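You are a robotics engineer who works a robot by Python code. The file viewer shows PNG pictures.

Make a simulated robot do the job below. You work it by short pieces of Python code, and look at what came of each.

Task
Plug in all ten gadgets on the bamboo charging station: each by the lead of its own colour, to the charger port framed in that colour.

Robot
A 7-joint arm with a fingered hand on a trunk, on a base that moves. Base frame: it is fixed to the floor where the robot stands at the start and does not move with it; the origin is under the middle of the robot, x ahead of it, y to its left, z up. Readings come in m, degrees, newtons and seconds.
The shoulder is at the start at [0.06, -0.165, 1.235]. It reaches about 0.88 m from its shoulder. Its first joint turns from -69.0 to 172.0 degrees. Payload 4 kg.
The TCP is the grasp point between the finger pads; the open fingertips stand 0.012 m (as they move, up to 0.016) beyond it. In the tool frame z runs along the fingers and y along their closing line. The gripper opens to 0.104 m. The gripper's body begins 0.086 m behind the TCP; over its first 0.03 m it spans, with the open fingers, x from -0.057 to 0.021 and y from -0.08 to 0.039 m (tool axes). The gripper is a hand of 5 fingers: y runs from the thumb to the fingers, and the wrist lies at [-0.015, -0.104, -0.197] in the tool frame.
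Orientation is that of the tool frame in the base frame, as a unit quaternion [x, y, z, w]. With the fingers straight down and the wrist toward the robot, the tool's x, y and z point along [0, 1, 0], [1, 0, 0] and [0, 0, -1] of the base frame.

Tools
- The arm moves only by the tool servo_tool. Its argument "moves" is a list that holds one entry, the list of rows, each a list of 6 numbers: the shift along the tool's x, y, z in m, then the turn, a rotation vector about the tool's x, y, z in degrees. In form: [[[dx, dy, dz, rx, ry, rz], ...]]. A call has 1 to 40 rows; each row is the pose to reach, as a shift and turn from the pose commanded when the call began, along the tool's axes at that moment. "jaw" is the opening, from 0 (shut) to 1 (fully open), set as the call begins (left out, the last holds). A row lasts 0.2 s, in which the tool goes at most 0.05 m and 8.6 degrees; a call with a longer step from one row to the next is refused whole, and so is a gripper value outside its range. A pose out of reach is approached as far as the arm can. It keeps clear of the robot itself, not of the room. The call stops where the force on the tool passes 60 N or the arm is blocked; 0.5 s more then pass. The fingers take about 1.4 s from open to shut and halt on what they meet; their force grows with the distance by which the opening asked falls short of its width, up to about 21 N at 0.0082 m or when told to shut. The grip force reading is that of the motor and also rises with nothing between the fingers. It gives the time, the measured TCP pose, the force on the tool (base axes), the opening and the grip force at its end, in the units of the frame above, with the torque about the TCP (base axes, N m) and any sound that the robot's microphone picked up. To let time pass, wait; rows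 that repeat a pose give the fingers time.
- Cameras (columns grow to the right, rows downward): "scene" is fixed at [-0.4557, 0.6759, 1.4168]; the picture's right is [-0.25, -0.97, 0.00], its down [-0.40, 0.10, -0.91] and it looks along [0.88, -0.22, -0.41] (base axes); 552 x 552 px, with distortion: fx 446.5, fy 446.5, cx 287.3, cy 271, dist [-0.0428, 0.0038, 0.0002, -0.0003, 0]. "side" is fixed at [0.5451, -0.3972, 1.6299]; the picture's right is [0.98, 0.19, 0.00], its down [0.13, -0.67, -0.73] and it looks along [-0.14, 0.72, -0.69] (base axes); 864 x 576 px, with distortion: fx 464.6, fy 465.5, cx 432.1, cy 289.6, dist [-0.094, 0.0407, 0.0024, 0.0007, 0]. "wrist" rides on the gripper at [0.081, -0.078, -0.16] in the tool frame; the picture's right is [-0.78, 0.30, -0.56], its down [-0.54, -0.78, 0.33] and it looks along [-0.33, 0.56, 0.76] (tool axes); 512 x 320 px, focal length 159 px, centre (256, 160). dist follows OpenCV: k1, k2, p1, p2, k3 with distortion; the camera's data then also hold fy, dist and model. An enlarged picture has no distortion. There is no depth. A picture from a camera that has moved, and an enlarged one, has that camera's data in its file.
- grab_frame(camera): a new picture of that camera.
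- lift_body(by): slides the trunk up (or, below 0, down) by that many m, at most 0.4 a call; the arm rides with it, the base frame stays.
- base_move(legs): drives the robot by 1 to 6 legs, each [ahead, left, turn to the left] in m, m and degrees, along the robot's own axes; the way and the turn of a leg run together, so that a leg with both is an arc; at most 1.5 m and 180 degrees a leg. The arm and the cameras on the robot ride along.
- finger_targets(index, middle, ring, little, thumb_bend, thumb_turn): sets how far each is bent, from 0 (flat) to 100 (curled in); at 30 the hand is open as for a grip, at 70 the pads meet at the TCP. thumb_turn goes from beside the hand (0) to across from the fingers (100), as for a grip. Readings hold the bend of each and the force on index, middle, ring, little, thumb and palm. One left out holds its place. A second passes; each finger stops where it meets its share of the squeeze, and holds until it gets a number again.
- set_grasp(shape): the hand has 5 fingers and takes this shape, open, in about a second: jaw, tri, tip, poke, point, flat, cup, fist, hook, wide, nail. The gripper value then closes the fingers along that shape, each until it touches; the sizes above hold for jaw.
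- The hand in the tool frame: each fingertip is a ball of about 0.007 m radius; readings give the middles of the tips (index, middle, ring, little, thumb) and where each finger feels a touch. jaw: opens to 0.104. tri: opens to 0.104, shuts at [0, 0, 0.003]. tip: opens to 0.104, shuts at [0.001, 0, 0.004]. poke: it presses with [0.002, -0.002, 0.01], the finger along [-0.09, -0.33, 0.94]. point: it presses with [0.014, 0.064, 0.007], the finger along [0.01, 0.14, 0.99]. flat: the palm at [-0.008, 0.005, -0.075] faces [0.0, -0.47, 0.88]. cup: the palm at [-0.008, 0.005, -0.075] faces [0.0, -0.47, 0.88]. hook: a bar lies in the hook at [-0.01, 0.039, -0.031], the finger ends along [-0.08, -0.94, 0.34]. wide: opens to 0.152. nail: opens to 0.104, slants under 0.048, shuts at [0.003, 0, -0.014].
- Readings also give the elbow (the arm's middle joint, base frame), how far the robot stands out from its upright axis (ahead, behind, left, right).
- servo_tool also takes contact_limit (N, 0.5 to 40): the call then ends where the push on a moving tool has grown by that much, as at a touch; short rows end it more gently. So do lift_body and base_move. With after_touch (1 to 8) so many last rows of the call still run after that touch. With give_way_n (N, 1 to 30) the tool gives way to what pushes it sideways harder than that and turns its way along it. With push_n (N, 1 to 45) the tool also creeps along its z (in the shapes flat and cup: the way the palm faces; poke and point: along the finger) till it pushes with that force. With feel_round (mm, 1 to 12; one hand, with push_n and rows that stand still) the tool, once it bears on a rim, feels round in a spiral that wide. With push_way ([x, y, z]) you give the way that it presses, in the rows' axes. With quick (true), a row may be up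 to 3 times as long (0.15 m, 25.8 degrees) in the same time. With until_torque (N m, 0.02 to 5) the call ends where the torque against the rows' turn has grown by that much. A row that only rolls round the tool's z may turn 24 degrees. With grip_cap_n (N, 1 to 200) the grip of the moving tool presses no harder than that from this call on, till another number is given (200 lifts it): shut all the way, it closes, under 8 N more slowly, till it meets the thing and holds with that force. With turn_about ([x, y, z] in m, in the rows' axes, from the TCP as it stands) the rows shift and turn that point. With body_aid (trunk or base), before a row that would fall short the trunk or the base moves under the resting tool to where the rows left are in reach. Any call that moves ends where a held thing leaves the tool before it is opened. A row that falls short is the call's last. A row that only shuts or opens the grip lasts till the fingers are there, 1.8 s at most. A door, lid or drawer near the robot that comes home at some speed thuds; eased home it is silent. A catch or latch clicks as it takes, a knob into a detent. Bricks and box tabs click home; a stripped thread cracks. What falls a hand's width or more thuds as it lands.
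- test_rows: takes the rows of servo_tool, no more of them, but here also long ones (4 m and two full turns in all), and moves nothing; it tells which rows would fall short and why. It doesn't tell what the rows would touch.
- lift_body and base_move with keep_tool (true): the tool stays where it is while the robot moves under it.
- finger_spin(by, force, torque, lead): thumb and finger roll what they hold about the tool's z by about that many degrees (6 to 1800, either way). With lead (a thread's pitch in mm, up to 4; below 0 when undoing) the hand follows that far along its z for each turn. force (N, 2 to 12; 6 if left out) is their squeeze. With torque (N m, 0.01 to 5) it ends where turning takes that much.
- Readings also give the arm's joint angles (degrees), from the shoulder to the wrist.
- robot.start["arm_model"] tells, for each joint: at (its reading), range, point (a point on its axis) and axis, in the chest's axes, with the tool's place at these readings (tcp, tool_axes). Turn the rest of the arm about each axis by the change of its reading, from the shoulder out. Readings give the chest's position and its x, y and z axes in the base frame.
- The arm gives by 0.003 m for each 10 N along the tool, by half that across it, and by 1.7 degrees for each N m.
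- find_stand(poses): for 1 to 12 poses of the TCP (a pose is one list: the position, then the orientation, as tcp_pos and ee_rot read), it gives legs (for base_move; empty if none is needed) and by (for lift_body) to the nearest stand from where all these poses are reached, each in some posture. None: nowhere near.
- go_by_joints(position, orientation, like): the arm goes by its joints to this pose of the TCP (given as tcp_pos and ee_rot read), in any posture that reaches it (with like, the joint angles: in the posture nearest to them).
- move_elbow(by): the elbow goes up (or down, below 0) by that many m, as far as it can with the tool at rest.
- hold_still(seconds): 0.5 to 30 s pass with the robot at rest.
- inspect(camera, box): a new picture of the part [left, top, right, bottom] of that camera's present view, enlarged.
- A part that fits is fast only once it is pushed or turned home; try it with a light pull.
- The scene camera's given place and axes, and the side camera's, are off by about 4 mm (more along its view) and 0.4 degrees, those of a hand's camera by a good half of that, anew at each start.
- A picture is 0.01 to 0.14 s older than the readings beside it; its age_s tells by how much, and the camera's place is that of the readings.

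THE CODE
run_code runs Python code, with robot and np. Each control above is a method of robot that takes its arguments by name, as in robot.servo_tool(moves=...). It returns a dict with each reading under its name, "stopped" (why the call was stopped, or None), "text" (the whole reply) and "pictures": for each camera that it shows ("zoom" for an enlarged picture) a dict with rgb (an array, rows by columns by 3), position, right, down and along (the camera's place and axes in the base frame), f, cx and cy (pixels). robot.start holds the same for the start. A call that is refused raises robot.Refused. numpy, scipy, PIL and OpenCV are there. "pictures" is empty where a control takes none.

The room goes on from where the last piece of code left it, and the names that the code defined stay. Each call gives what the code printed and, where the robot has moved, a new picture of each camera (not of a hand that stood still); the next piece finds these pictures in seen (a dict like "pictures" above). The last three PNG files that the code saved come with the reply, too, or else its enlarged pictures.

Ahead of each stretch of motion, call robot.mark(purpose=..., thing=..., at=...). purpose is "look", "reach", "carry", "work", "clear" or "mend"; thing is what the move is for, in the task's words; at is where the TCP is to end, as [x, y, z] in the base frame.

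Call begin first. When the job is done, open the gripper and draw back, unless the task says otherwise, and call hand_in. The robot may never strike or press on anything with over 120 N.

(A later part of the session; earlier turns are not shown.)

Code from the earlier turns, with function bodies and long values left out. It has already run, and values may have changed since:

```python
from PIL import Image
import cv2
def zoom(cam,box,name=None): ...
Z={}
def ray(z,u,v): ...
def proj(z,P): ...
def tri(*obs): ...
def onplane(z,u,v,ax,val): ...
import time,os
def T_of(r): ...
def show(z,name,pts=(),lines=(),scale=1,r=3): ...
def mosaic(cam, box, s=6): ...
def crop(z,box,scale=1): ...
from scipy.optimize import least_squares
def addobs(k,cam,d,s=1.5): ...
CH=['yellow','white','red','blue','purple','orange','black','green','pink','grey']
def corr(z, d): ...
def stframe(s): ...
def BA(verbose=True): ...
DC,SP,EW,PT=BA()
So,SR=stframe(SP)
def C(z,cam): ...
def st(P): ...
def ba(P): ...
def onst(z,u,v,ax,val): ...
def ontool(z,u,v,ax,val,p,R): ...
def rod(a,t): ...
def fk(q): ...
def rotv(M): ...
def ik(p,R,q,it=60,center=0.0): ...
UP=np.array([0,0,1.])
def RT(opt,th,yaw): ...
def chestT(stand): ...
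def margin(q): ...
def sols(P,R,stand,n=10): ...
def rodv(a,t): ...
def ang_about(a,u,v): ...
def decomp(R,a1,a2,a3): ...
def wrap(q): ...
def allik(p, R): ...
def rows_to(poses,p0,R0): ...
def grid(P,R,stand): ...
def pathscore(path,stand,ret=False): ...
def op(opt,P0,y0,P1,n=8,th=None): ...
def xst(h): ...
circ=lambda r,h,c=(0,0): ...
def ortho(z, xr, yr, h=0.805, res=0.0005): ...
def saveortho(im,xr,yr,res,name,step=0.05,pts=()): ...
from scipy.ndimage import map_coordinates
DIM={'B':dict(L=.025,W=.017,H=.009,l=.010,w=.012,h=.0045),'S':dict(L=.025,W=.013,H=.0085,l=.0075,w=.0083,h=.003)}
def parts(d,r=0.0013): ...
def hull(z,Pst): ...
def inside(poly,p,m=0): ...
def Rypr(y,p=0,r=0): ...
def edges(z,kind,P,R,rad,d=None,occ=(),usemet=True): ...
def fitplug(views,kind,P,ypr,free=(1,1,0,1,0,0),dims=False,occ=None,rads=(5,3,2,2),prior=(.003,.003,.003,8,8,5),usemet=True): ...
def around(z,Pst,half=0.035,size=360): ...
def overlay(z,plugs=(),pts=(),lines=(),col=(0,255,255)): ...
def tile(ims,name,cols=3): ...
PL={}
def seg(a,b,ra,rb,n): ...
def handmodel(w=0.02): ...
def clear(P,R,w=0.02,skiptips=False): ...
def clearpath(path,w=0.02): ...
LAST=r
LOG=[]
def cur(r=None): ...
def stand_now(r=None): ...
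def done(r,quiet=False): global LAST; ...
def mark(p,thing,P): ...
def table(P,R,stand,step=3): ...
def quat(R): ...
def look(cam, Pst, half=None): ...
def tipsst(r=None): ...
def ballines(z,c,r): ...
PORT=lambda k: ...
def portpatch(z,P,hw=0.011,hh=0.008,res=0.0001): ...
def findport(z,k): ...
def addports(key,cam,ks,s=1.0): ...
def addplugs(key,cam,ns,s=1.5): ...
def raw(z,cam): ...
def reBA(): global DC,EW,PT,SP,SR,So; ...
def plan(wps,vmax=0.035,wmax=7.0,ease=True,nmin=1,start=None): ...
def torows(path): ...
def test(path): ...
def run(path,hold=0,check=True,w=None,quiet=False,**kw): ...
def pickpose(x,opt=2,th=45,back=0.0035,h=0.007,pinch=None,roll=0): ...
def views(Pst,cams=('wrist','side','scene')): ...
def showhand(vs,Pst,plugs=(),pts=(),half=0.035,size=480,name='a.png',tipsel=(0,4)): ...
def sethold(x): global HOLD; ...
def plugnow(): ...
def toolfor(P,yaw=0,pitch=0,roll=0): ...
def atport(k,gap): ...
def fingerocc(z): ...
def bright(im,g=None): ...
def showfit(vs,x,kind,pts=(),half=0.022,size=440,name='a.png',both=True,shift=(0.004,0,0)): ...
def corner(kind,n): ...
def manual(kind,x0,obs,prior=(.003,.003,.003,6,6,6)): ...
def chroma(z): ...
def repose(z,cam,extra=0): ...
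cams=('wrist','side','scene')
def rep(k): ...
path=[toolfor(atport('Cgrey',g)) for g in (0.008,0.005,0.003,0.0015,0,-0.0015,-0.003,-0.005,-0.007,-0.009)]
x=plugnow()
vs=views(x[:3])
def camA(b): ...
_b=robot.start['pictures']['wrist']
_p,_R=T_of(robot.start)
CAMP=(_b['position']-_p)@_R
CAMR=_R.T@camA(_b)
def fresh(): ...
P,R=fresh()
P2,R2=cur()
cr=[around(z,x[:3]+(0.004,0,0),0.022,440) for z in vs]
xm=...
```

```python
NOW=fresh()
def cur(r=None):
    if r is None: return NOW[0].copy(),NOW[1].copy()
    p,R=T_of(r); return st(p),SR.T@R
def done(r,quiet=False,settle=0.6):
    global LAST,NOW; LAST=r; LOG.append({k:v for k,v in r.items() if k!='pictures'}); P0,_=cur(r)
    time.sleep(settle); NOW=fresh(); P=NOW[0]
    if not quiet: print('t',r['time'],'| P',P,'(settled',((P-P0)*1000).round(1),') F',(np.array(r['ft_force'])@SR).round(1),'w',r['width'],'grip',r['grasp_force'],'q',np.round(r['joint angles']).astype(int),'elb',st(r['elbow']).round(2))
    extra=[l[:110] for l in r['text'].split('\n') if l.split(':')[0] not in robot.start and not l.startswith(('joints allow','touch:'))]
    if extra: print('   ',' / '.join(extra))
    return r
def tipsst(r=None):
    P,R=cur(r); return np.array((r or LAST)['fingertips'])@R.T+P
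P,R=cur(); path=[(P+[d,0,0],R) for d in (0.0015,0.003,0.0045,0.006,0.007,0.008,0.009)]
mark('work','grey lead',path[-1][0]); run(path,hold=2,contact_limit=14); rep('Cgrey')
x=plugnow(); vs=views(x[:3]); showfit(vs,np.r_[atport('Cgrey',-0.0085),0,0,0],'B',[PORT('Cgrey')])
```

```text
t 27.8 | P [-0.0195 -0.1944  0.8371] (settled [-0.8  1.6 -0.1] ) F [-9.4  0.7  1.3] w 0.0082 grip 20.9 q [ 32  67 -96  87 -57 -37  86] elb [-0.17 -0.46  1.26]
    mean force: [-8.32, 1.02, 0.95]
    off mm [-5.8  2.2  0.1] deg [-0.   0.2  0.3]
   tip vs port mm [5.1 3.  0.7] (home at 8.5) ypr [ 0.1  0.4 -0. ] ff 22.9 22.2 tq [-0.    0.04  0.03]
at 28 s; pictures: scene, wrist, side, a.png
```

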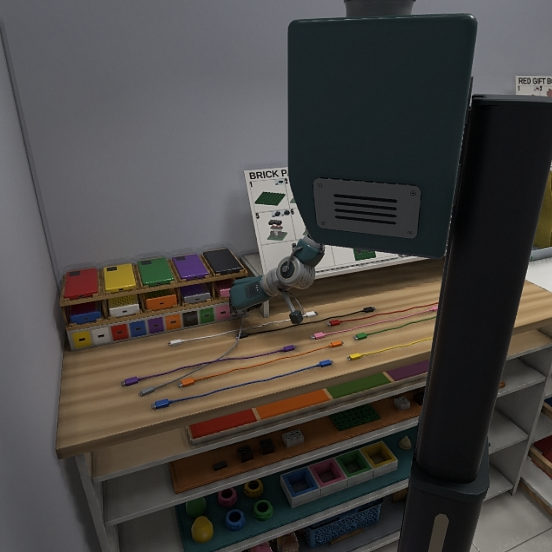

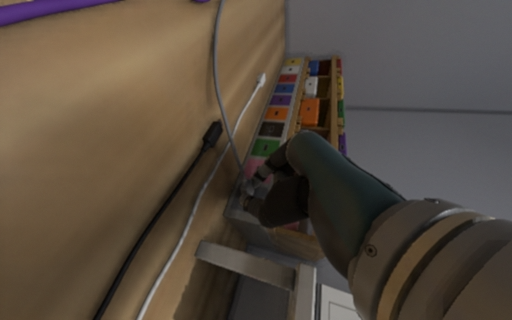

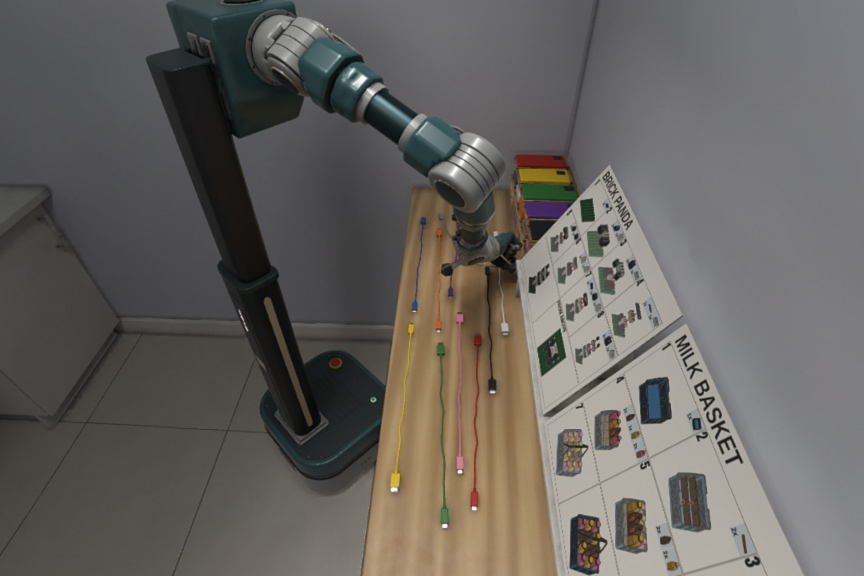

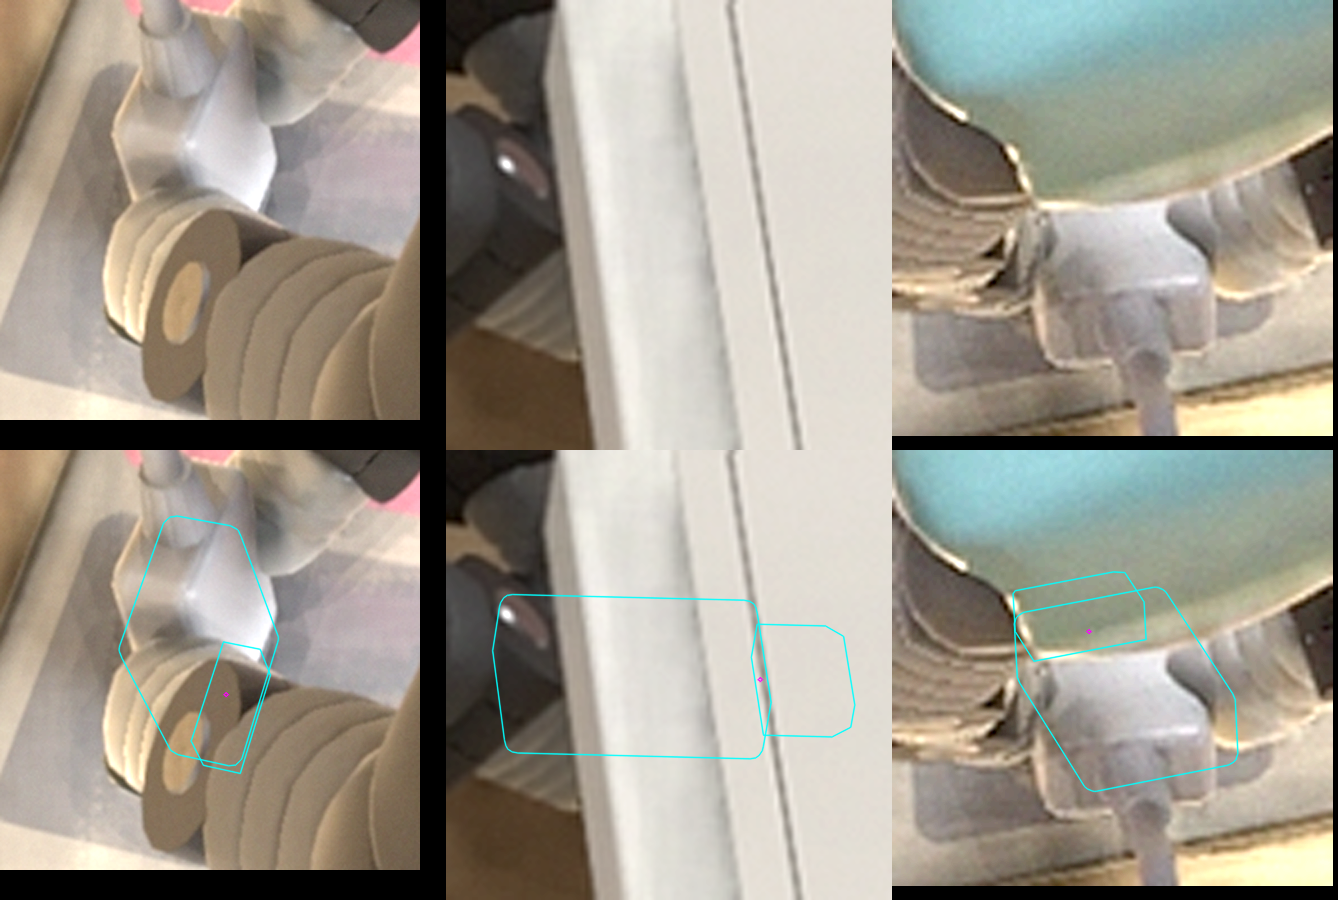

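```python
xh=np.r_[atport('Cgrey',-0.0085),0,0,0]
cr=[around(z,xh[:3]+(0.004,0,0),0.022,440) for z in vs]
xm=manual('B',x,[(cr[0],dict(rtr=(190,146),rtl=(244,24),rbr=(116,135),ftl=(273,160))),(cr[2],dict(rbl=(163,360),rbr=(318,343),rtr=(312,277),rtl=(152,295)))],prior=(.005,.005,.005,12,12,12))
print(x,xm,'tip',(xm[:3]+Rypr(*xm[3:])[:,0]*0.0212-PORT('Cgrey'))*1000); print(LAST['fingertips'],LAST['bend'],LAST['touch'])
showfit(vs,xm,'B',[PORT('Cgrey')],half=0.028,size=560)
```

```text
res [ 0.9  1.1 -0.   0.5  1.9 -0.2 -0.   0.4 -0.4  1.  -1.7  0.7 -0.4  0.9  2.4  0.8]
[-0.016  -0.1949  0.8315  0.0914  0.3563 -0.0272] [-0.0168 -0.1948  0.8305 -7.2655  0.5826  0.8622] tip [ 4.251   0.3157 -0.4083]
[[0.0012, 0.0115, 0.0049], [-0.0082, -0.0023, -0.0587], [-0.0252, -0.0041, -0.0652], [-0.0369, -0.0048, -0.0712], [0.0032, -0.0123, 0.0019]] [65.0, 100.0, 100.0, 100.0, 65.0, 100.0] [[0.001, 0.0085, 0.0033], None, None, None, [0.0018, -0.0089, 0.0035]]
at 28 s; pictures: a.png
```

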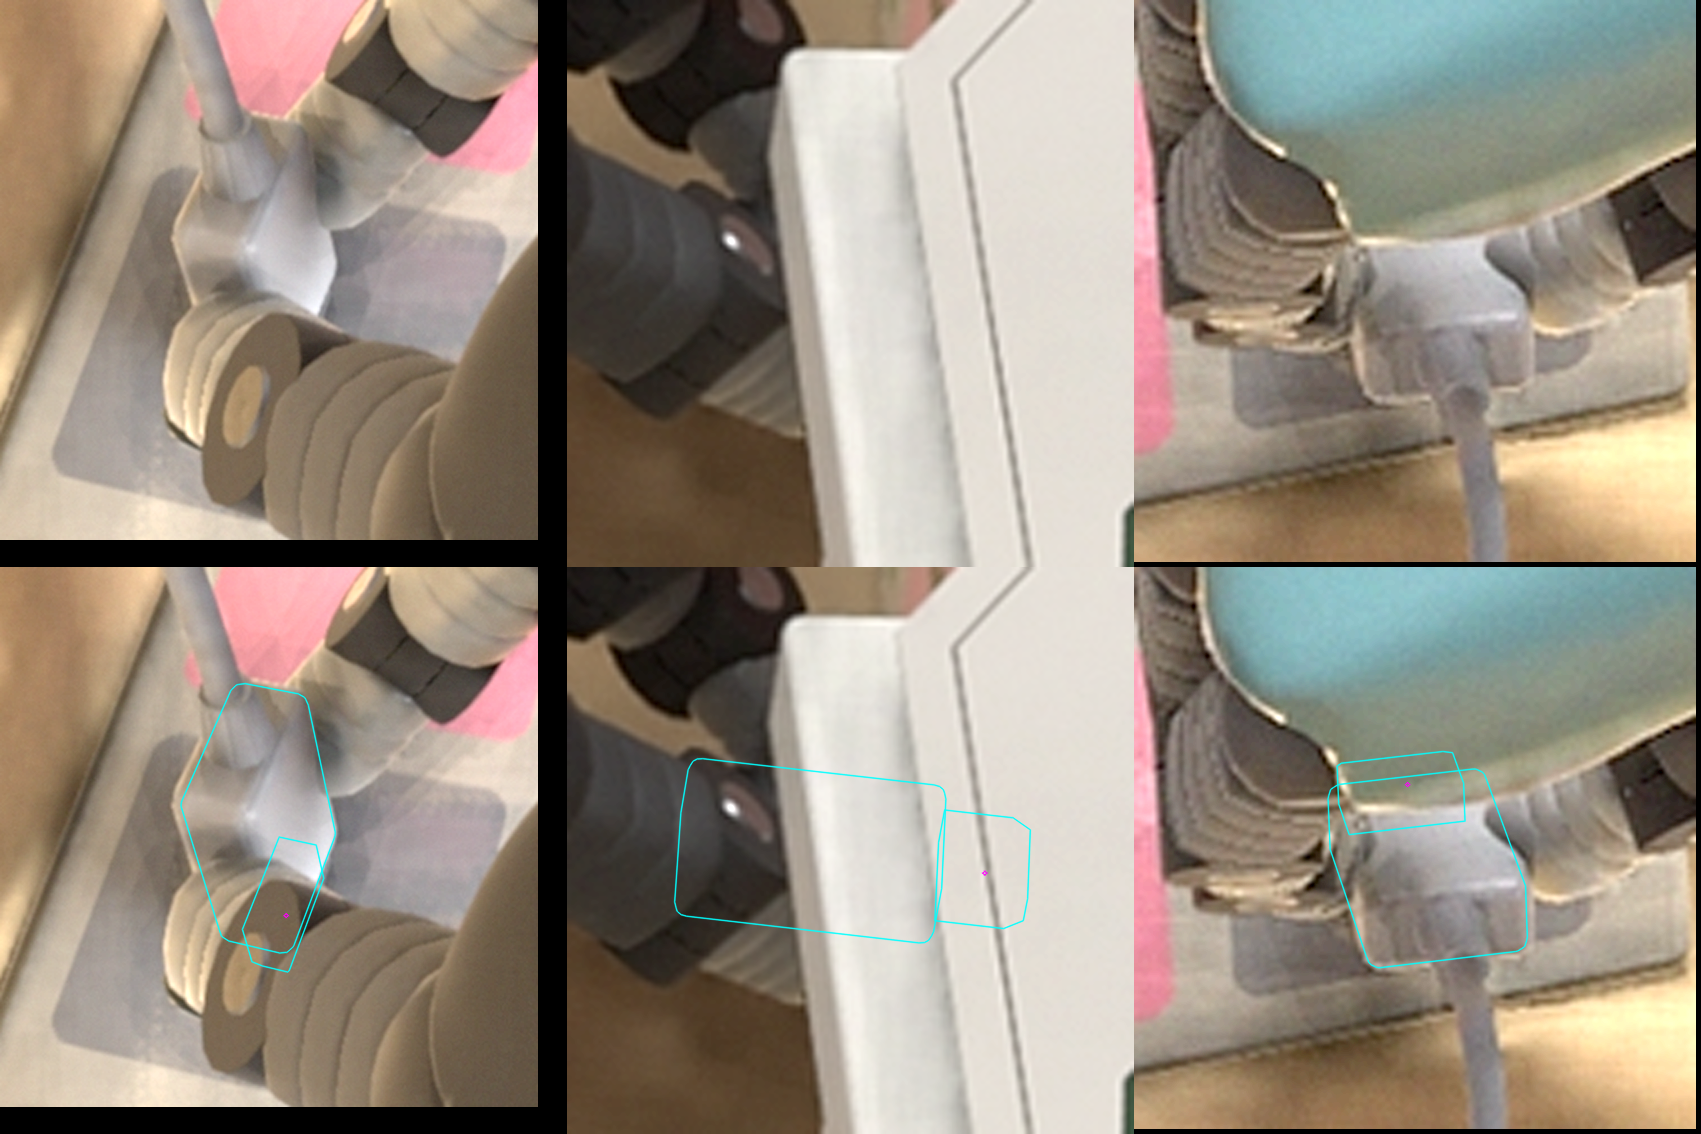

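```python
P,R=cur(); path=[(P+[0,-d,0],R) for d in (0.001,0.002,0.003,0.0035)]
mark('work','grey lead',path[-1][0]); run(path,hold=3); rep('Cgrey')
vs=views(xh[:3],('wrist','scene')); showfit(vs,xh,'B',[PORT('Cgrey')]); print(LAST['fingertips'])
```

```text
t 29.3 | P [-0.0178 -0.1952  0.8383] (settled [2.  2.4 2. ] ) F [-8.7  5.6  1. ] w 0.0082 grip 21.2 q [ 32  67 -96  87 -58 -37  86] elb [-0.18 -0.46  1.26]
    mean force: [-8.59, 3.73, 0.2]
    off mm [1.6 2.7 1.2] deg [0.3 0.2 0.2]
   tip vs port mm [6.7 2.3 1.8] (home at 8.5) ypr [0.3 0.5 0.2] ff 25.1 21.1 tq [0.04 0.01 0.07]
[[0.0012, 0.0115, 0.0049], [-0.0082, -0.0023, -0.0587], [-0.0252, -0.0041, -0.0652], [-0.0369, -0.0048, -0.0712], [0.0015, -0.0135, 0.0027]]
at 29 s; pictures: scene, wrist, side, a.png
```

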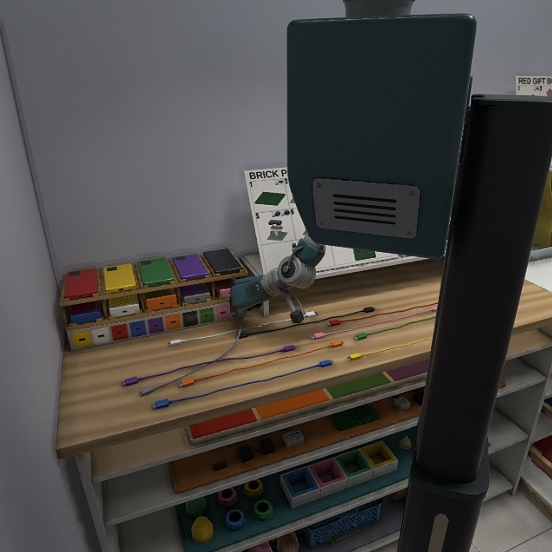

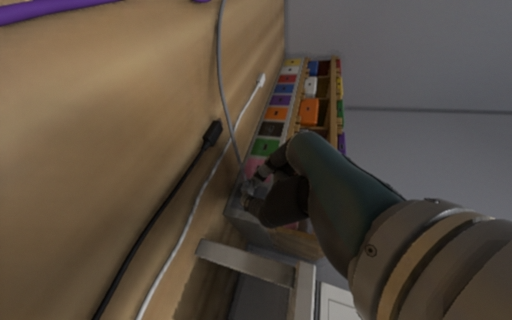

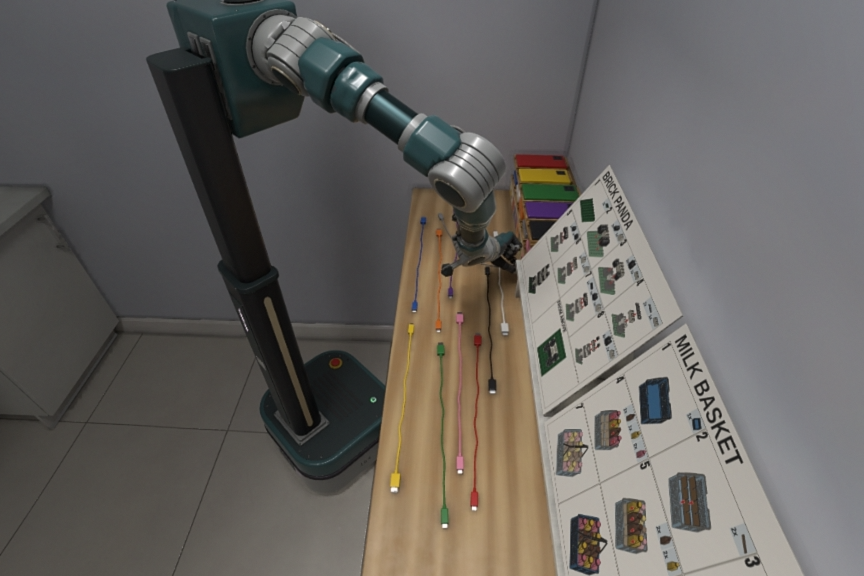

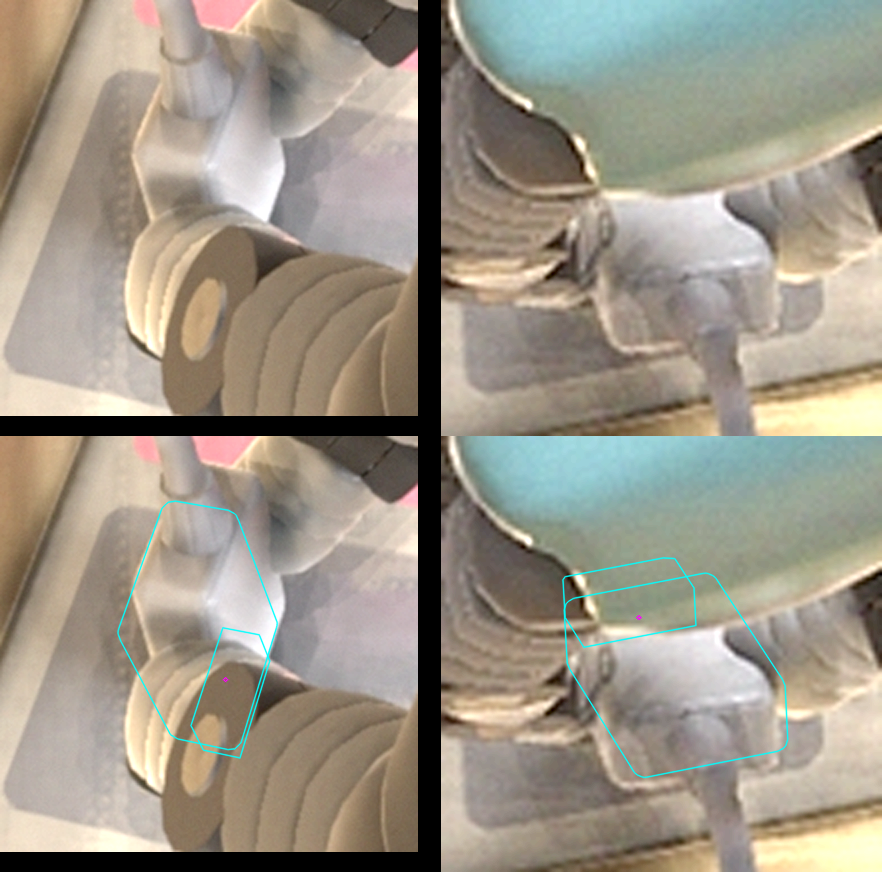

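```python
PKEYS=['C'+c for c in CH]+['G'+c for c in CH]
def occluded_by_hand(z,P):
    p,R=cur(); H=handmodel(0.02)[:-1]; c=H[:,:3]@R.T+p; o=st(z['position']); d=P-o; L=np.linalg.norm(d); d/=L; t=np.clip((c-o)@d,0,L)
    return (np.linalg.norm(c-o-t[:,None]*d,axis=1)<H[:,3]+0.008).any()
PLUGGED=set()
def wristloc(z,verbose=True):
    # correct the wrist camera's pose from the free ports it sees
    ob=[]
    for k in PKEYS:
        if k in PLUGGED: continue
        P=PORT(k); uv=proj(z,ba(P)); H,W=z['rgb'].shape[:2]
        if (ba(P)-z['position'])@z['along']<0.04 or not(25<uv[0]<W-25 and 25<uv[1]<H-25) or occluded_by_hand(z,P): continue
        o,sc=findport(z,k)
        if sc>14: ob.append((k,P,proj(z,ba(P+o)),o))
    if len(ob)<2: return z,None
    def f(d):
        zz=corr(z,d*np.array([.0012]*3+[.002]*3)); return np.r_[d,np.ravel([(proj(zz,ba(P))-uv)/0.6 for k,P,uv,o in ob])]
    s=least_squares(f,np.zeros(6),loss='soft_l1',f_scale=1.5); zz=corr(z,s.x*np.array([.0012]*3+[.002]*3))
    A,B=camA(z),camA(zz); dR=B@A.T; p,R=cur(); pt=st(zz['position']+dR@(ba(p)-z['position']))
    if verbose: print('   loc by',len(ob),'ports: TCP is',((pt-p)*1000).round(1),'mm,',np.degrees(rotv(dR)@SR).round(2),'deg off the reading; rms',np.sqrt((s.fun[6:]**2).mean()).round(2))
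    return zz,(pt,SR.T@dR@SR@R)
w=C(mosaic('wrist',[225,45,365,240]),'wrist'); wl,true=wristloc(w); print(true[0],cur()[0],cur(LAST)[0])
showfit([wl,vs[1]],xh,'B',[PORT('Cgrey')],size=560)
```

```text
loc by 9 ports: TCP is [ 0.2  0.7 -0.7] mm, [-0.06 -0.09  0.06] deg off the reading; rms 0.56
[-0.0176 -0.1945  0.8376] [-0.0178 -0.1952  0.8383] [-0.0199 -0.1976  0.8363]
at 29 s; pictures: a.png
```

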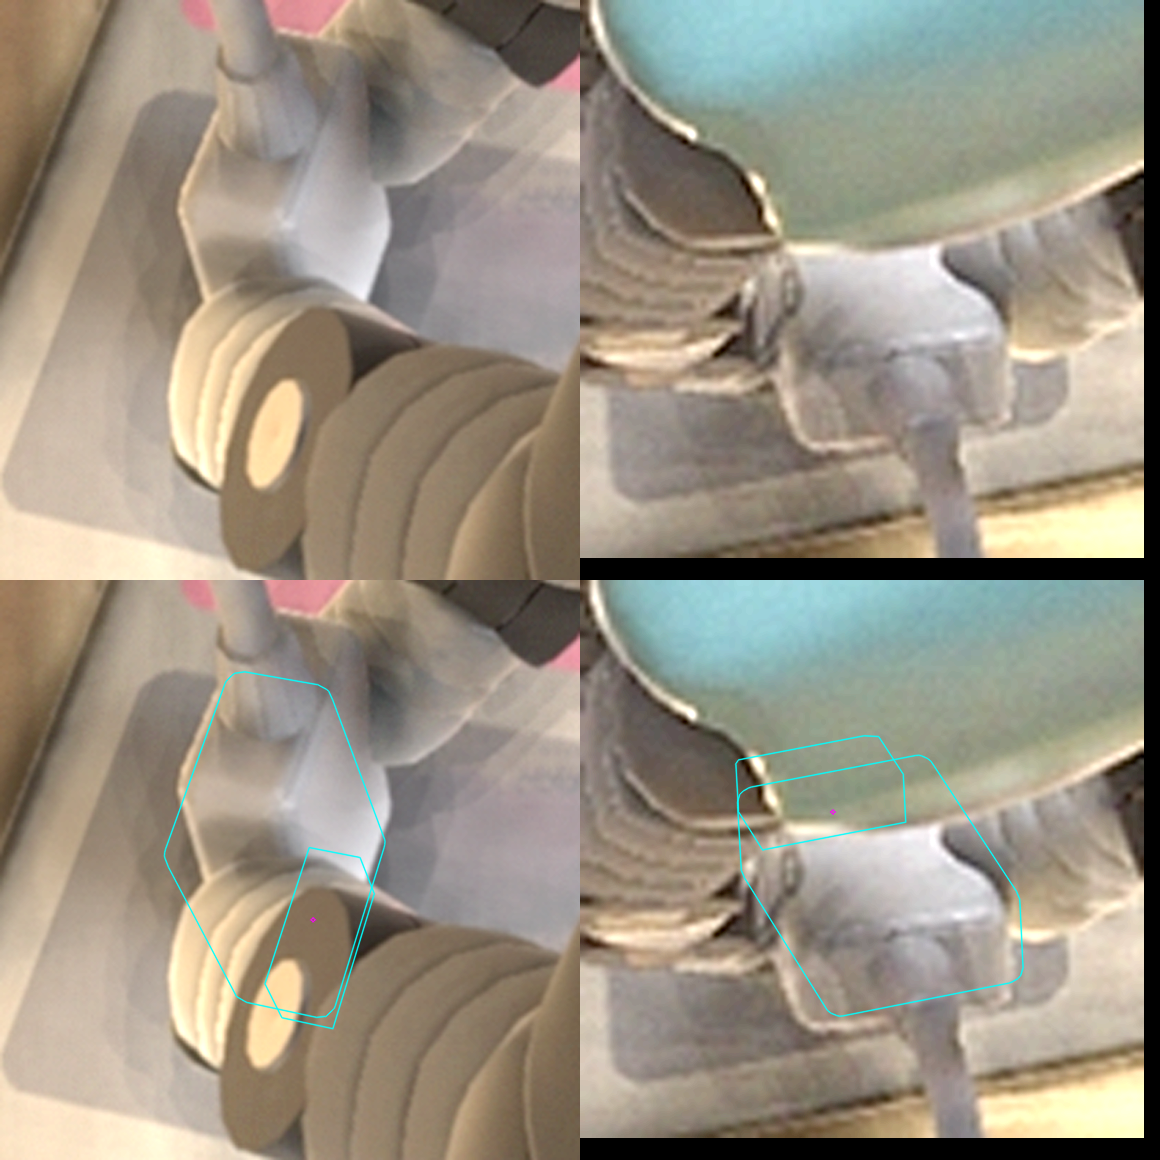

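```python
cr=[around(z,xh[:3]+(0.004,0,0),0.022,560) for z in (wl,vs[1])]
xm=manual('B',x,[(cr[0],dict(rtr=(286,228),rtl=(350,54),rbr=(185,213),ftl=(386,225),rel=(246,62))),(cr[1],dict(rbl=(228,445),rbr=(425,418),rtr=(420,330),rtl=(212,360)))],prior=(.005,.005,.005,12,12,12))
print(xm,'tip',(xm[:3]+Rypr(*xm[3:])[:,0]*0.0212-PORT('Cgrey'))*1000)
showfit([wl,vs[1]],xm,'B',[PORT('Cgrey')],size=560,both=False)
w1=corr(Z['W1'],DC['wrist']+EW['W1'])
tile([bright(cv2.resize(portpatch(w1,PORT(k),0.012,0.008,0.00005)[0],None,fx=1,fy=1)) for k in ('Cgrey','Cpink','Gpink')],'b.png')
for l in LOG[-5:]: print(l['time'],st(l['tcp_pos']),st(l['chest position']),l['robot x, y, heading'],l['joint angles'])
```

```text
res [-0.2  0.8 -0.2 -0.4  0.1 -0.4  0.2  0.6  1.1 -0.   0.2  0.6 -1.4 -0.6 -1.5  0.4  2.7  0.7]
[-0.0168 -0.1957  0.8318 -4.4645  1.9171 -0.4903] tip [4.2929 0.4445 0.4288]
19.7 [-0.1358 -0.2775  0.8107] [-0.6092 -0.2453  1.3896] [0.0076, 0.417, 55.3] [22.2, 47.2, -78.8, 89.9, 5.7, -100.3, 89.6]
23.5 [-0.036  -0.197   0.8347] [-0.6087 -0.2458  1.389 ] [0.0076, 0.417, 55.3] [30.3, 66.4, -94.6, 91.4, -48.8, -40.9, 78.0]
25.9 [-0.0251 -0.1963  0.8365] [-0.6091 -0.2459  1.3904] [0.0076, 0.417, 55.3] [31.8, 66.7, -96.1, 88.4, -56.0, -38.2, 84.2]
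27.8 [-0.0187 -0.196   0.8372] [-0.6109 -0.2453  1.3902] [0.0075, 0.417, 55.3] [32.0, 66.6, -95.7, 87.2, -56.8, -36.8, 85.5]
29.3 [-0.0199 -0.1976  0.8363] [-0.6106 -0.2442  1.3902] [0.0076, 0.4171, 55.3] [31.8, 66.9, -95.6, 87.3, -57.6, -36.7, 86.1]
at 29 s; pictures: a.png, b.png
```

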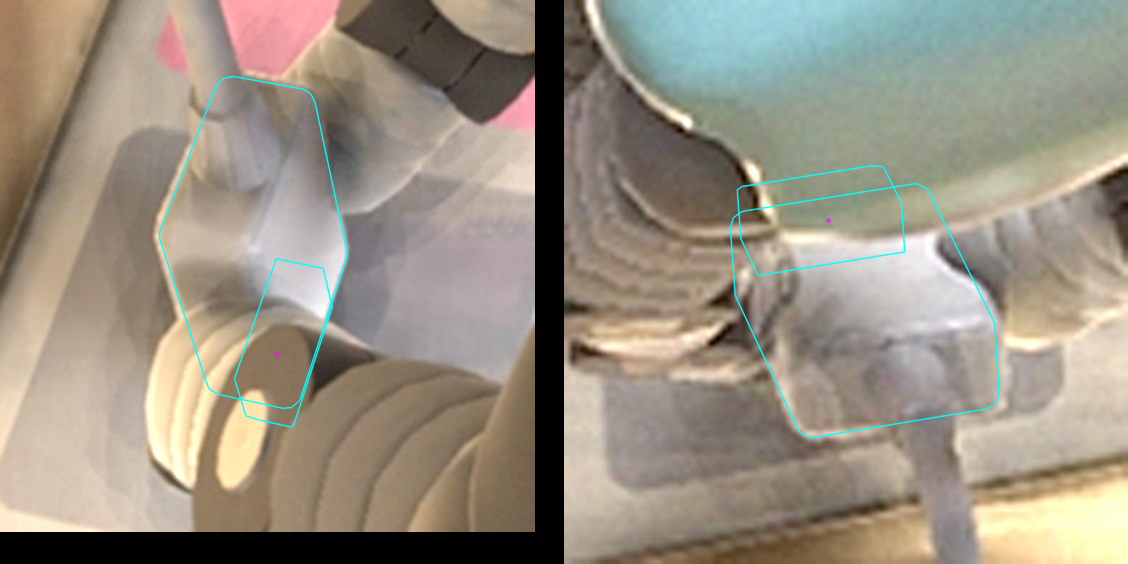

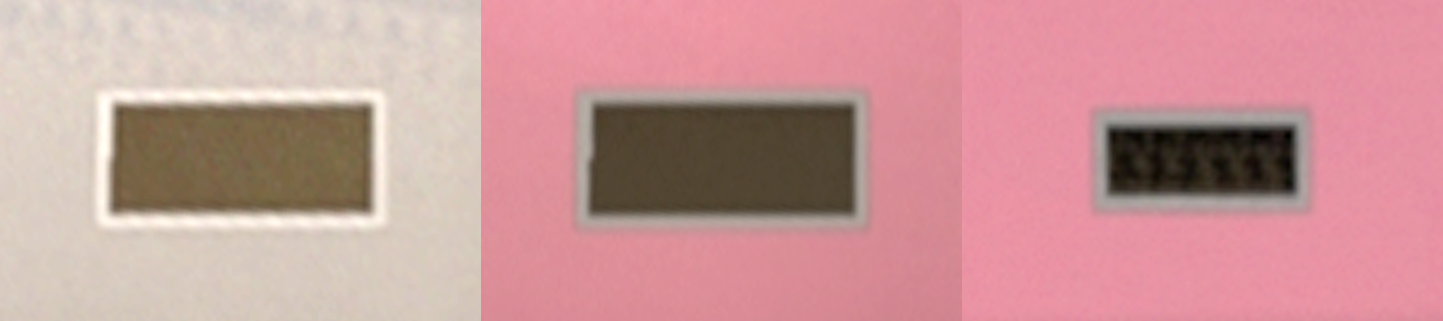

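```python
P,R=cur(); path=[(P+np.array([0,0.001,-0.0005])*s,rod(UP,np.radians(4.5*s))@R) for s in (0.33,0.66,1)]
mark('work','grey lead',P+[0.004,0,0])
run(path,hold=7,push_n=15,push_way=[float(a) for a in np.array([1.,0,0])@R]); rep('Cgrey')
w=C(mosaic('wrist',[225,45,365,240]),'wrist'); wl,true=wristloc(w); sc=look('scene',xh[:3])
showfit([wl,sc],xh,'B',[PORT('Cgrey')],size=560); print(LAST['fingertips'],LAST['finger forces'])
```

```text
t 31.5 | P [-0.0126 -0.1969  0.838 ] (settled [1.9 2.  2. ] ) F [-15.4   0.6   1.8] w 0.0083 grip 20.8 q [ 32  67 -95  85 -67 -32  93] elb [-0.18 -0.47  1.26]
    mean force: [-12.75, -0.6, 1.9] / heard: snap
    off mm [ 5.3 -2.7  0.3] deg [-0.3  0.2  0. ]
   tip vs port mm [12.   2.5  1.5] (home at 8.5) ypr [ 4.8  0.8 -0. ] ff 24.1 23.2 tq [ 0.01  0.09 -0.01]
   loc by 11 ports: TCP is [-8.3 -8.3  1.2] mm, [-0.18 -0.21 -0.81] deg off the reading; rms 3.67
[[0.0023, 0.0123, 0.0052], [-0.0096, -0.0024, -0.0583], [-0.0252, -0.0041, -0.0652], [-0.0369, -0.0048, -0.0712], [0.0014, -0.0129, 0.0021]] [24.1, 0.0, 0.0, 0.0, 23.2, 0.0]
at 32 s; pictures: scene, wrist, side, a.png
```

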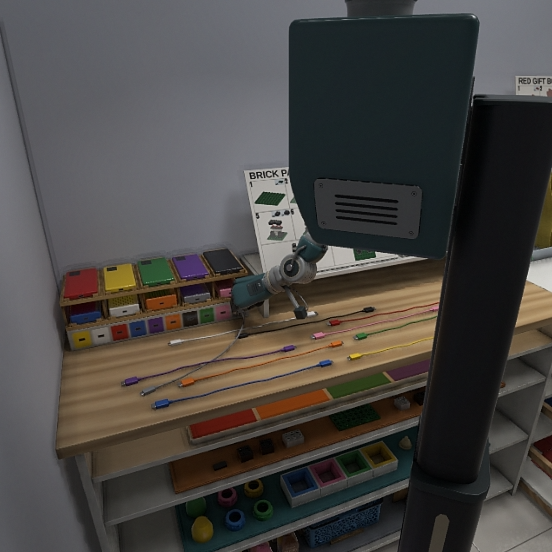

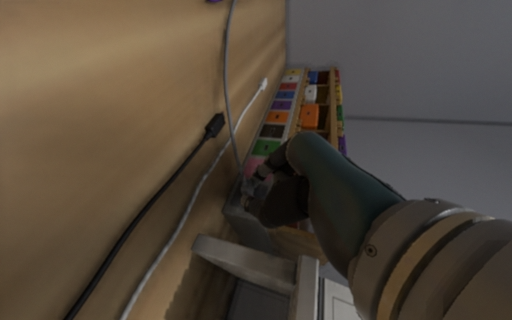

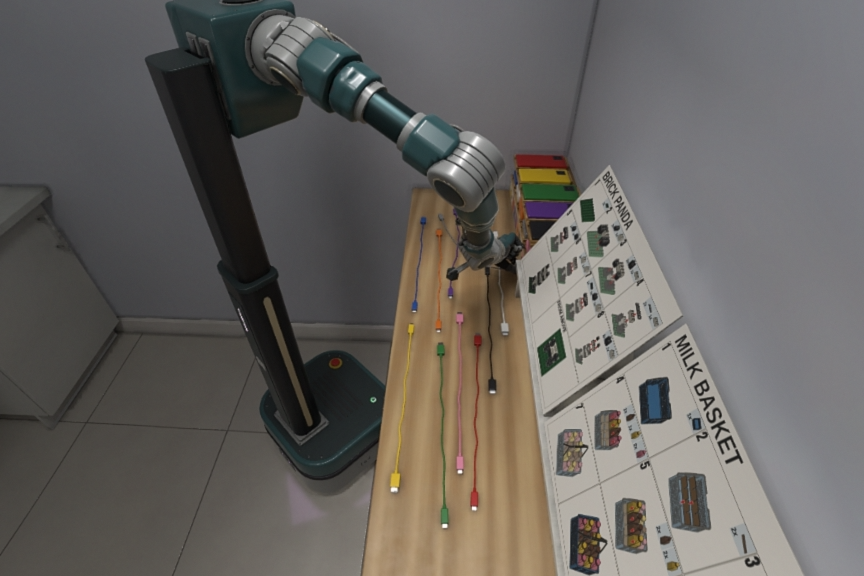

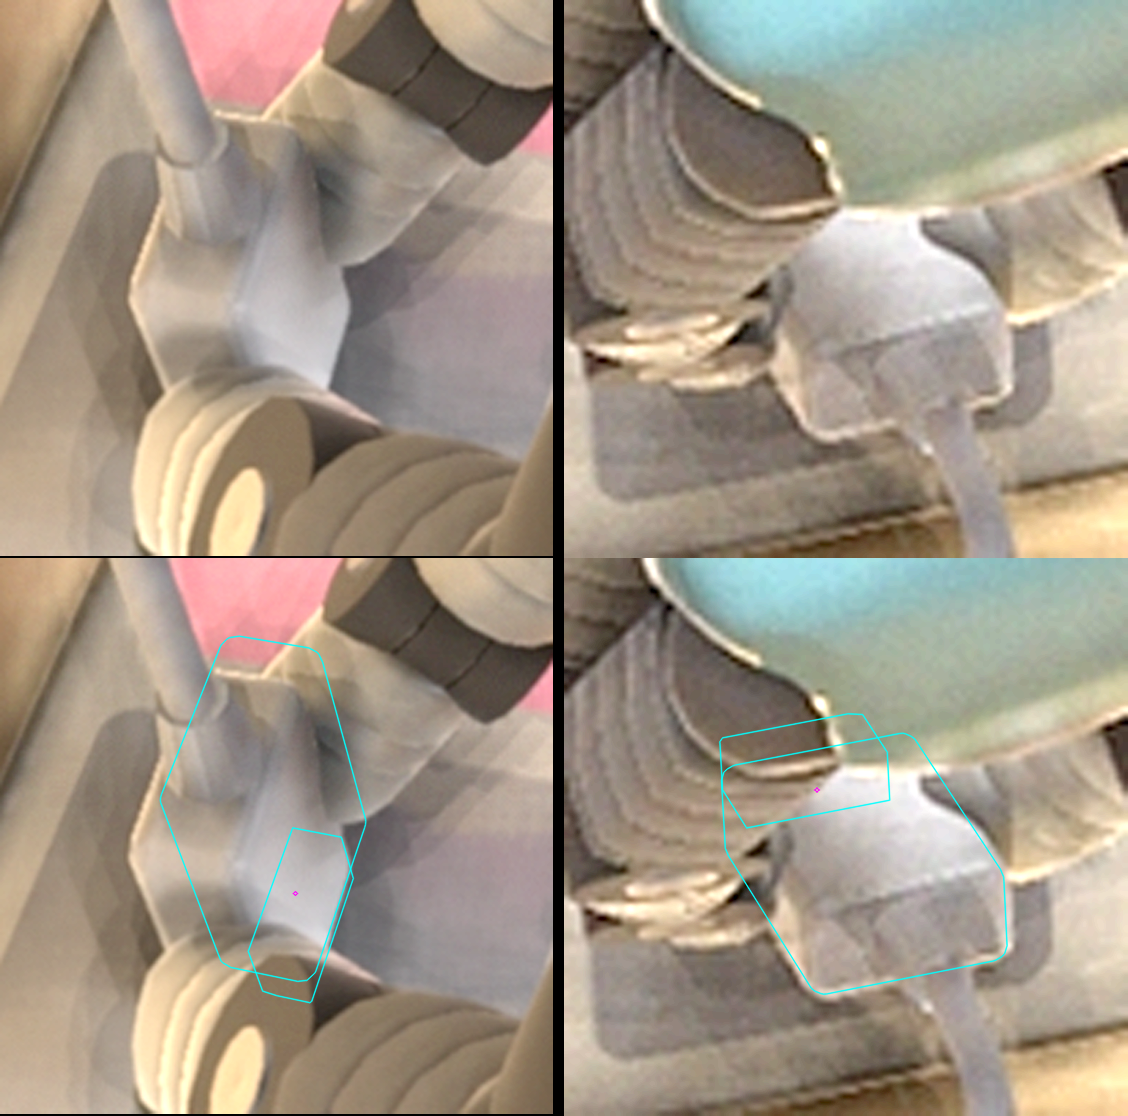

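```python
P,R=cur(); mark('work','grey lead',P+[-0.003,0,0])
run([(P,R)],hold=5,check=False,push_n=3,push_way=[float(a) for a in np.array([-1.,0,0])@R]); rep('Cgrey')
sc=look('scene',xh[:3]); showfit([sc],xh,'B',[PORT('Cgrey')],size=400,both=False)
```

```text
t 32.9 | P [-0.0164 -0.1977  0.8369] (settled [0.2 1.  1.6] ) F [ 5.2  3.1 -2.5] w 0.0076 grip 20.6 q [ 31  68 -95  86 -66 -35  90] elb [-0.18 -0.47  1.26]
    mean force: [-0.55, 1.64, -1.22]
    off mm [-3.9 -0.9 -1.1] deg [ 0.3 -1.  -0.3]
   tip vs port mm [8.2 1.6 0.7] (home at 8.5) ypr [ 4.5 -0.2  0.2] ff 21.3 19.3 tq [ 0.04 -0.02 -0.06]
at 33 s; pictures: scene, wrist, side, a.png
```

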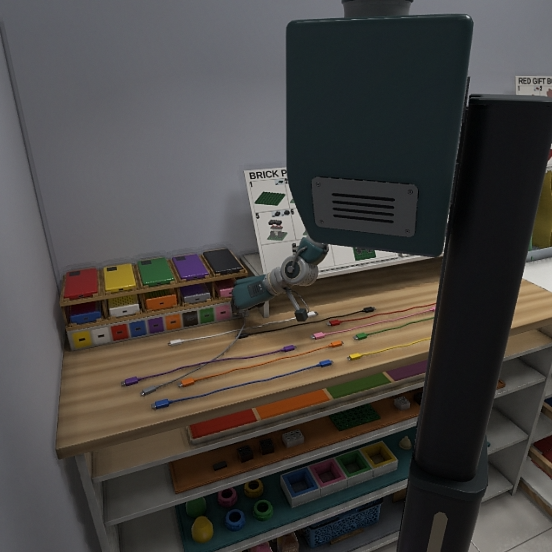

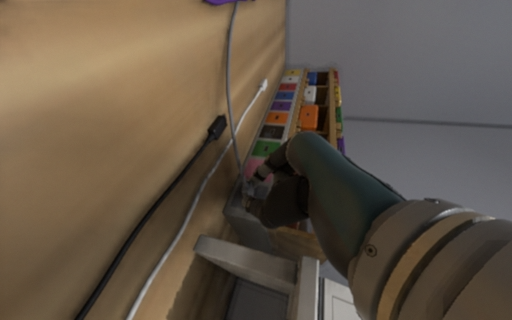

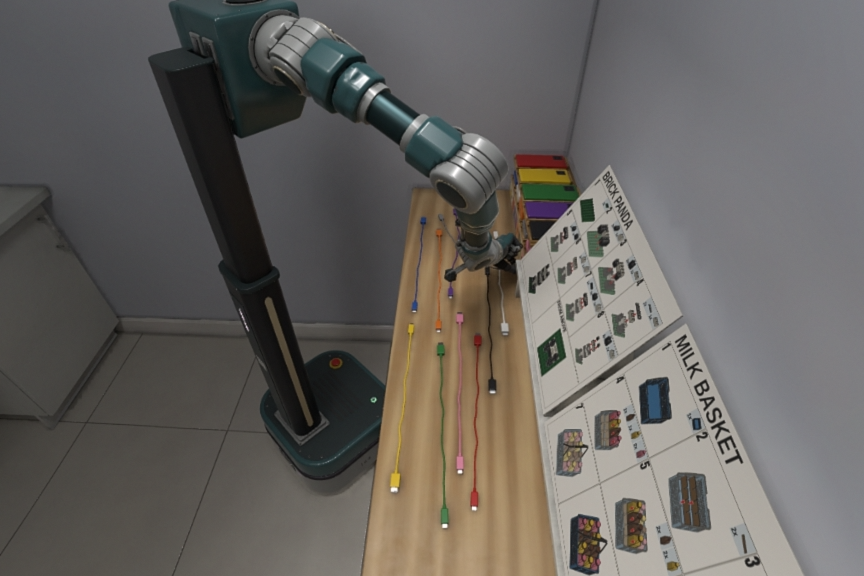

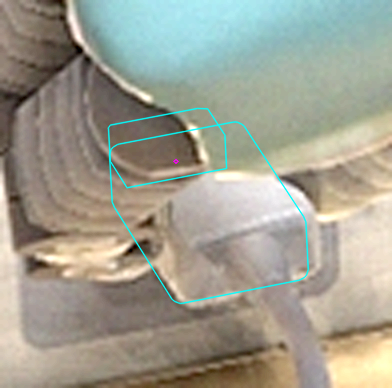

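```python
PLUGGED.add('Cgrey')
def portmap(z,k,win=0.008):
    a,b=(0.0065,0.00275) if k[0]=='C' else (0.00465,0.00175); res=2e-4
    im,Y,Zz=portpatch(z,PORT(k),a+win+.001,b+win+.001,res); g=np.log(im.astype(np.float32).min(2)+12)
    n,m=int(round(a/res)),int(round(b/res)); e=4; K=np.ones((2*(m+e)+1,2*(n+e)+1),np.float32); K[e:-e,e:-e]=0; K2=np.zeros_like(K); K2[e:-e,e:-e]=1; K2[2*e:-2*e,2*e:-2*e]=0
    return cv2.filter2D(g,-1,K/K.sum()-K2/K2.sum()),Y,Zz,res
def wristloc(z,verbose=True):
    ms=[]; o=st(z['position'])
    for k in PKEYS:
        if k in PLUGGED: continue
        P=PORT(k); uv=proj(z,ba(P)); H,W=z['rgb'].shape[:2]; d=P-o
        if (ba(P)-z['position'])@z['along']<0.04 or not(25<uv[0]<W-25 and 25<uv[1]<H-25) or occluded_by_hand(z,P) or np.linalg.norm(d)>0.42: continue
        ms.append((k,P,d)+portmap(z,k))
    if len(ms)<2: print('   no loc'); return z,None
    g=np.arange(-.004,.0041,.0004); D=np.stack(np.meshgrid(g,g,g,indexing='ij'),-1).reshape(-1,3); tot=-(D**2).sum(1)*3000
    offs=lambda D,d: -(D-D[...,:1]*d/d[0])
    for k,P,d,s,Y,Zz,res in ms:
        f=offs(D,d); tot+=map_coordinates(s,[(Zz[0,0]-f[:,2])/res,(Y[0,0]-f[:,1])/res],order=1)
    D0=D[tot.argmax()]; ob=[]
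    for k,P,d,s,Y,Zz,res in ms:
        f=offs(D0,d); m=np.where((np.abs(Y-f[1])<.0015)&(np.abs(Zz-f[2])<.0012),s,-9); i=np.unravel_index(m.argmax(),m.shape)
        if m[i]>0.25:
            wt=np.clip(m-m[i]*0.85,0,None); ob.append((k,P,proj(z,ba(P+[0,(wt*Y).sum()/wt.sum(),(wt*Zz).sum()/wt.sum()]))))
    if len(ob)<2: print('   no loc'); return z,None
    sc=np.array([.0015]*3+[.002]*3)
    def f(d):
        zz=corr(z,d*sc); return np.r_[d,np.ravel([(proj(zz,ba(P))-uv)/0.6 for k,P,uv in ob])]
    s=least_squares(f,np.r_[(SR@D0)@camA(z)/.0015,0,0,0],loss='soft_l1',f_scale=1.5); zz=corr(z,s.x*sc)
    A,B=camA(z),camA(zz); dR=B@A.T; p,R=cur(); pt=st(zz['position']+dR@(ba(p)-z['position']))
    if verbose: print('   loc by',len(ob),'ports: TCP is',((pt-p)*1000).round(1),'mm,',np.degrees(rotv(dR)@SR).round(2),'deg off; rms',np.sqrt((s.fun[6:]**2).mean()).round(2))
    return zz,(pt,SR.T@dR@SR@R)
w=C(mosaic('wrist',[225,45,365,240]),'wrist'); wl,true=wristloc(w); print(true[0],cur()[0],cur(LAST)[0])
for l in LOG[-7:]:
    c,Rc=np.array(l['chest position']),np.array(l['chest axes']).T; t,M,_,_=fk(np.radians(l['joint angles'])); print(l['time'],st(l['tcp_pos']),'fk-diff',((st(Rc@t+c)-st(l['tcp_pos']))*1000).round(1),np.array(l['ft_force'])@SR,l['chest axes'][0],l['chest axes'][2])
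_hm=handmodel
def handmodel(w=0.02):
    H=_hm(w); H[-2,3]=0.058; H[-1,3]=0.024; return H
for dy in (0,-5,-8,-12):
    x=PL['pinkB'].copy(); x[3]+=dy; print(dy,{k:round(float(v),3) for k,v in clear(*pickpose(x),0.03).items()})
```

```text
loc by 6 ports: TCP is [ 1.1  1.6 -0.6] mm, [-0.02 -0.02  0.02] deg off; rms 0.46
[-0.0153 -0.1961  0.8363] [-0.0164 -0.1977  0.8369] [-0.0166 -0.1988  0.8353]
19.7 [-0.1358 -0.2775  0.8107] fk-diff [ 0.2 -0.9  0.5] [ 0.7986 -1.4326  3.8   ] [0.5692, 0.8222, -0.0013] [0.0031, -0.0006, 1.0]
23.5 [-0.036  -0.197   0.8347] fk-diff [-1.5 -0.3 -0.6] [ 0.088   0.5935 -0.2   ] [0.5692, 0.8222, -0.0013] [0.0038, -0.001, 1.0]
25.9 [-0.0251 -0.1963  0.8365] fk-diff [ 0.9 -0.3  0.3] [-1.6926  0.8575 -0.3   ] [0.5692, 0.8222, -0.0012] [0.0034, -0.0009, 1.0]
27.8 [-0.0187 -0.196   0.8372] fk-diff [-0.2  0.1 -0.7] [-9.401  0.686  1.3  ] [0.5691, 0.8223, -0.0004] [0.0021, -0.0009, 1.0]
29.3 [-0.0199 -0.1976  0.8363] fk-diff [1.  0.9 0.9] [-8.6678  5.6319  1.    ] [0.5691, 0.8223, -0.0009] [0.0022, -0.0004, 1.0]
31.5 [-0.0144 -0.1989  0.836 ] fk-diff [-0.4  0.6  0. ] [-15.3839   0.562    1.8   ] [0.5692, 0.8222, 0.0006] [0.0009, -0.0014, 1.0]
32.9 [-0.0166 -0.1988  0.8353] fk-diff [ 0.1 -0.4  1. ] [ 5.2064  3.0697 -2.5   ] [0.5692, 0.8222, -0.0023] [0.0049, -0.0006, 1.0]
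0 {'bench': -0.001, 'station': 0.189, 'wall': 0.598, 'riser': 0.0, 'leg': 0.14, 'board': 0.003}
-5 {'bench': -0.001, 'station': 0.191, 'wall': 0.596, 'riser': 0.007, 'leg': 0.143, 'board': 0.014}
-8 {'bench': -0.001, 'station': 0.192, 'wall': 0.595, 'riser': 0.012, 'leg': 0.144, 'board': 0.02}
-12 {'bench': -0.001, 'station': 0.193, 'wall': 0.593, 'riser': 0.02, 'leg': 0.146, 'board': 0.029}
at 33 s; pictures: 201_zoom.png, 202_zoom.png, 203_zoom.png
```

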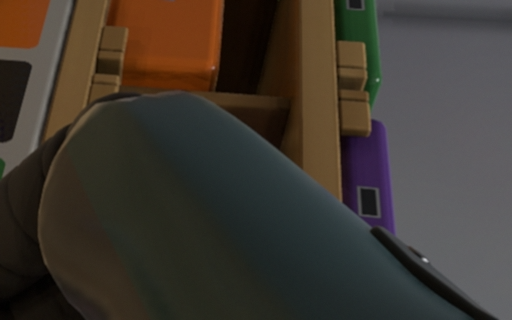

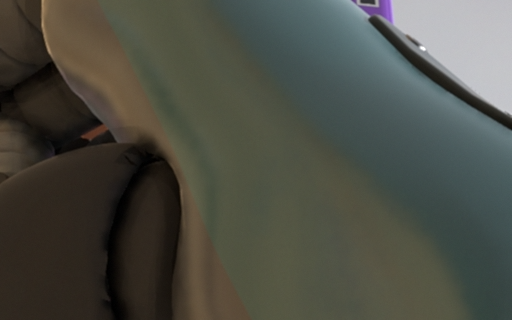

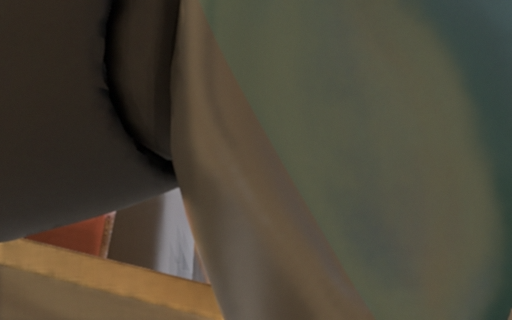

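```python
def dummy(): Image.fromarray(np.zeros((8,8,3),np.uint8)).save('a.png')
def follow(path,q0=None,stand=None,center=0.1):
    c,Rc=chestT(stand or stand_now()); q=np.radians(LAST['joint angles']) if q0 is None else q0; out=[]
    for P,R in path:
        q,ok=ik((P-c)@Rc,Rc.T@R,q,it=14,center=center); out.append((np.degrees(q).round(0),ok,(Rc@fk(q)[2][3]+c).round(2)))
    return out
def release_wps(up=0.035):
    P,R=cur(); return [(P+np.array([-0.018,0,0.014]),R),(P+np.array([-0.045,0,up]),R)]
PINCH=np.array([0.0003,-0.001,0.0035])
xp=PL['pinkB'].copy(); xp[3]-=8
Pp,Rp=pickpose(xp,h=0.022)
wps=release_wps()+[(np.array([-0.14,-0.29,0.875]),RT(2,45,40)),(Pp+[-0.004,0,0.025],Rp),(Pp,Rp)]
path=[cur()]*2+plan(wps,vmax=0.025,wmax=7); print(len(path),clearpath(path[3:],0.03),test(path))
for o in follow(path)[::3]: print(o)
dummy()
```

```text
19 {'bench': np.float64(0.0138), 'station': np.float64(0.0331), 'wall': np.float64(0.4015), 'riser': np.float64(0.0238), 'leg': np.float64(0.0332), 'board': np.float64(0.0275)} every row is in reach
(array([ 31.,  67., -95.,  86., -65., -34.,  90.]), True, array([-0.17, -0.47,  1.26]))
(array([ 29.,  71., -94.,  95., -59., -37.,  82.]), True, array([-0.17, -0.49,  1.28]))
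(array([ 25.,  77., -95., 101., -80., -35.,  91.]), True, array([-0.18, -0.51,  1.3 ]))
(array([  23.,   83., -100.,   96., -121.,  -38.,  117.]), True, array([-0.19, -0.53,  1.33]))
(array([  25.,   84., -104.,   86., -151.,  -48.,  131.]), True, array([-0.19, -0.53,  1.34]))
(array([  39.,   79., -121.,   74., -164.,  -60.,  133.]), np.False_, array([-0.18, -0.51,  1.32]))
(array([  44.,   70., -134.,   63., -161.,  -66.,  127.]), True, array([-0.16, -0.47,  1.28]))
at 33 s; pictures: scene, wrist, side, a.png
```

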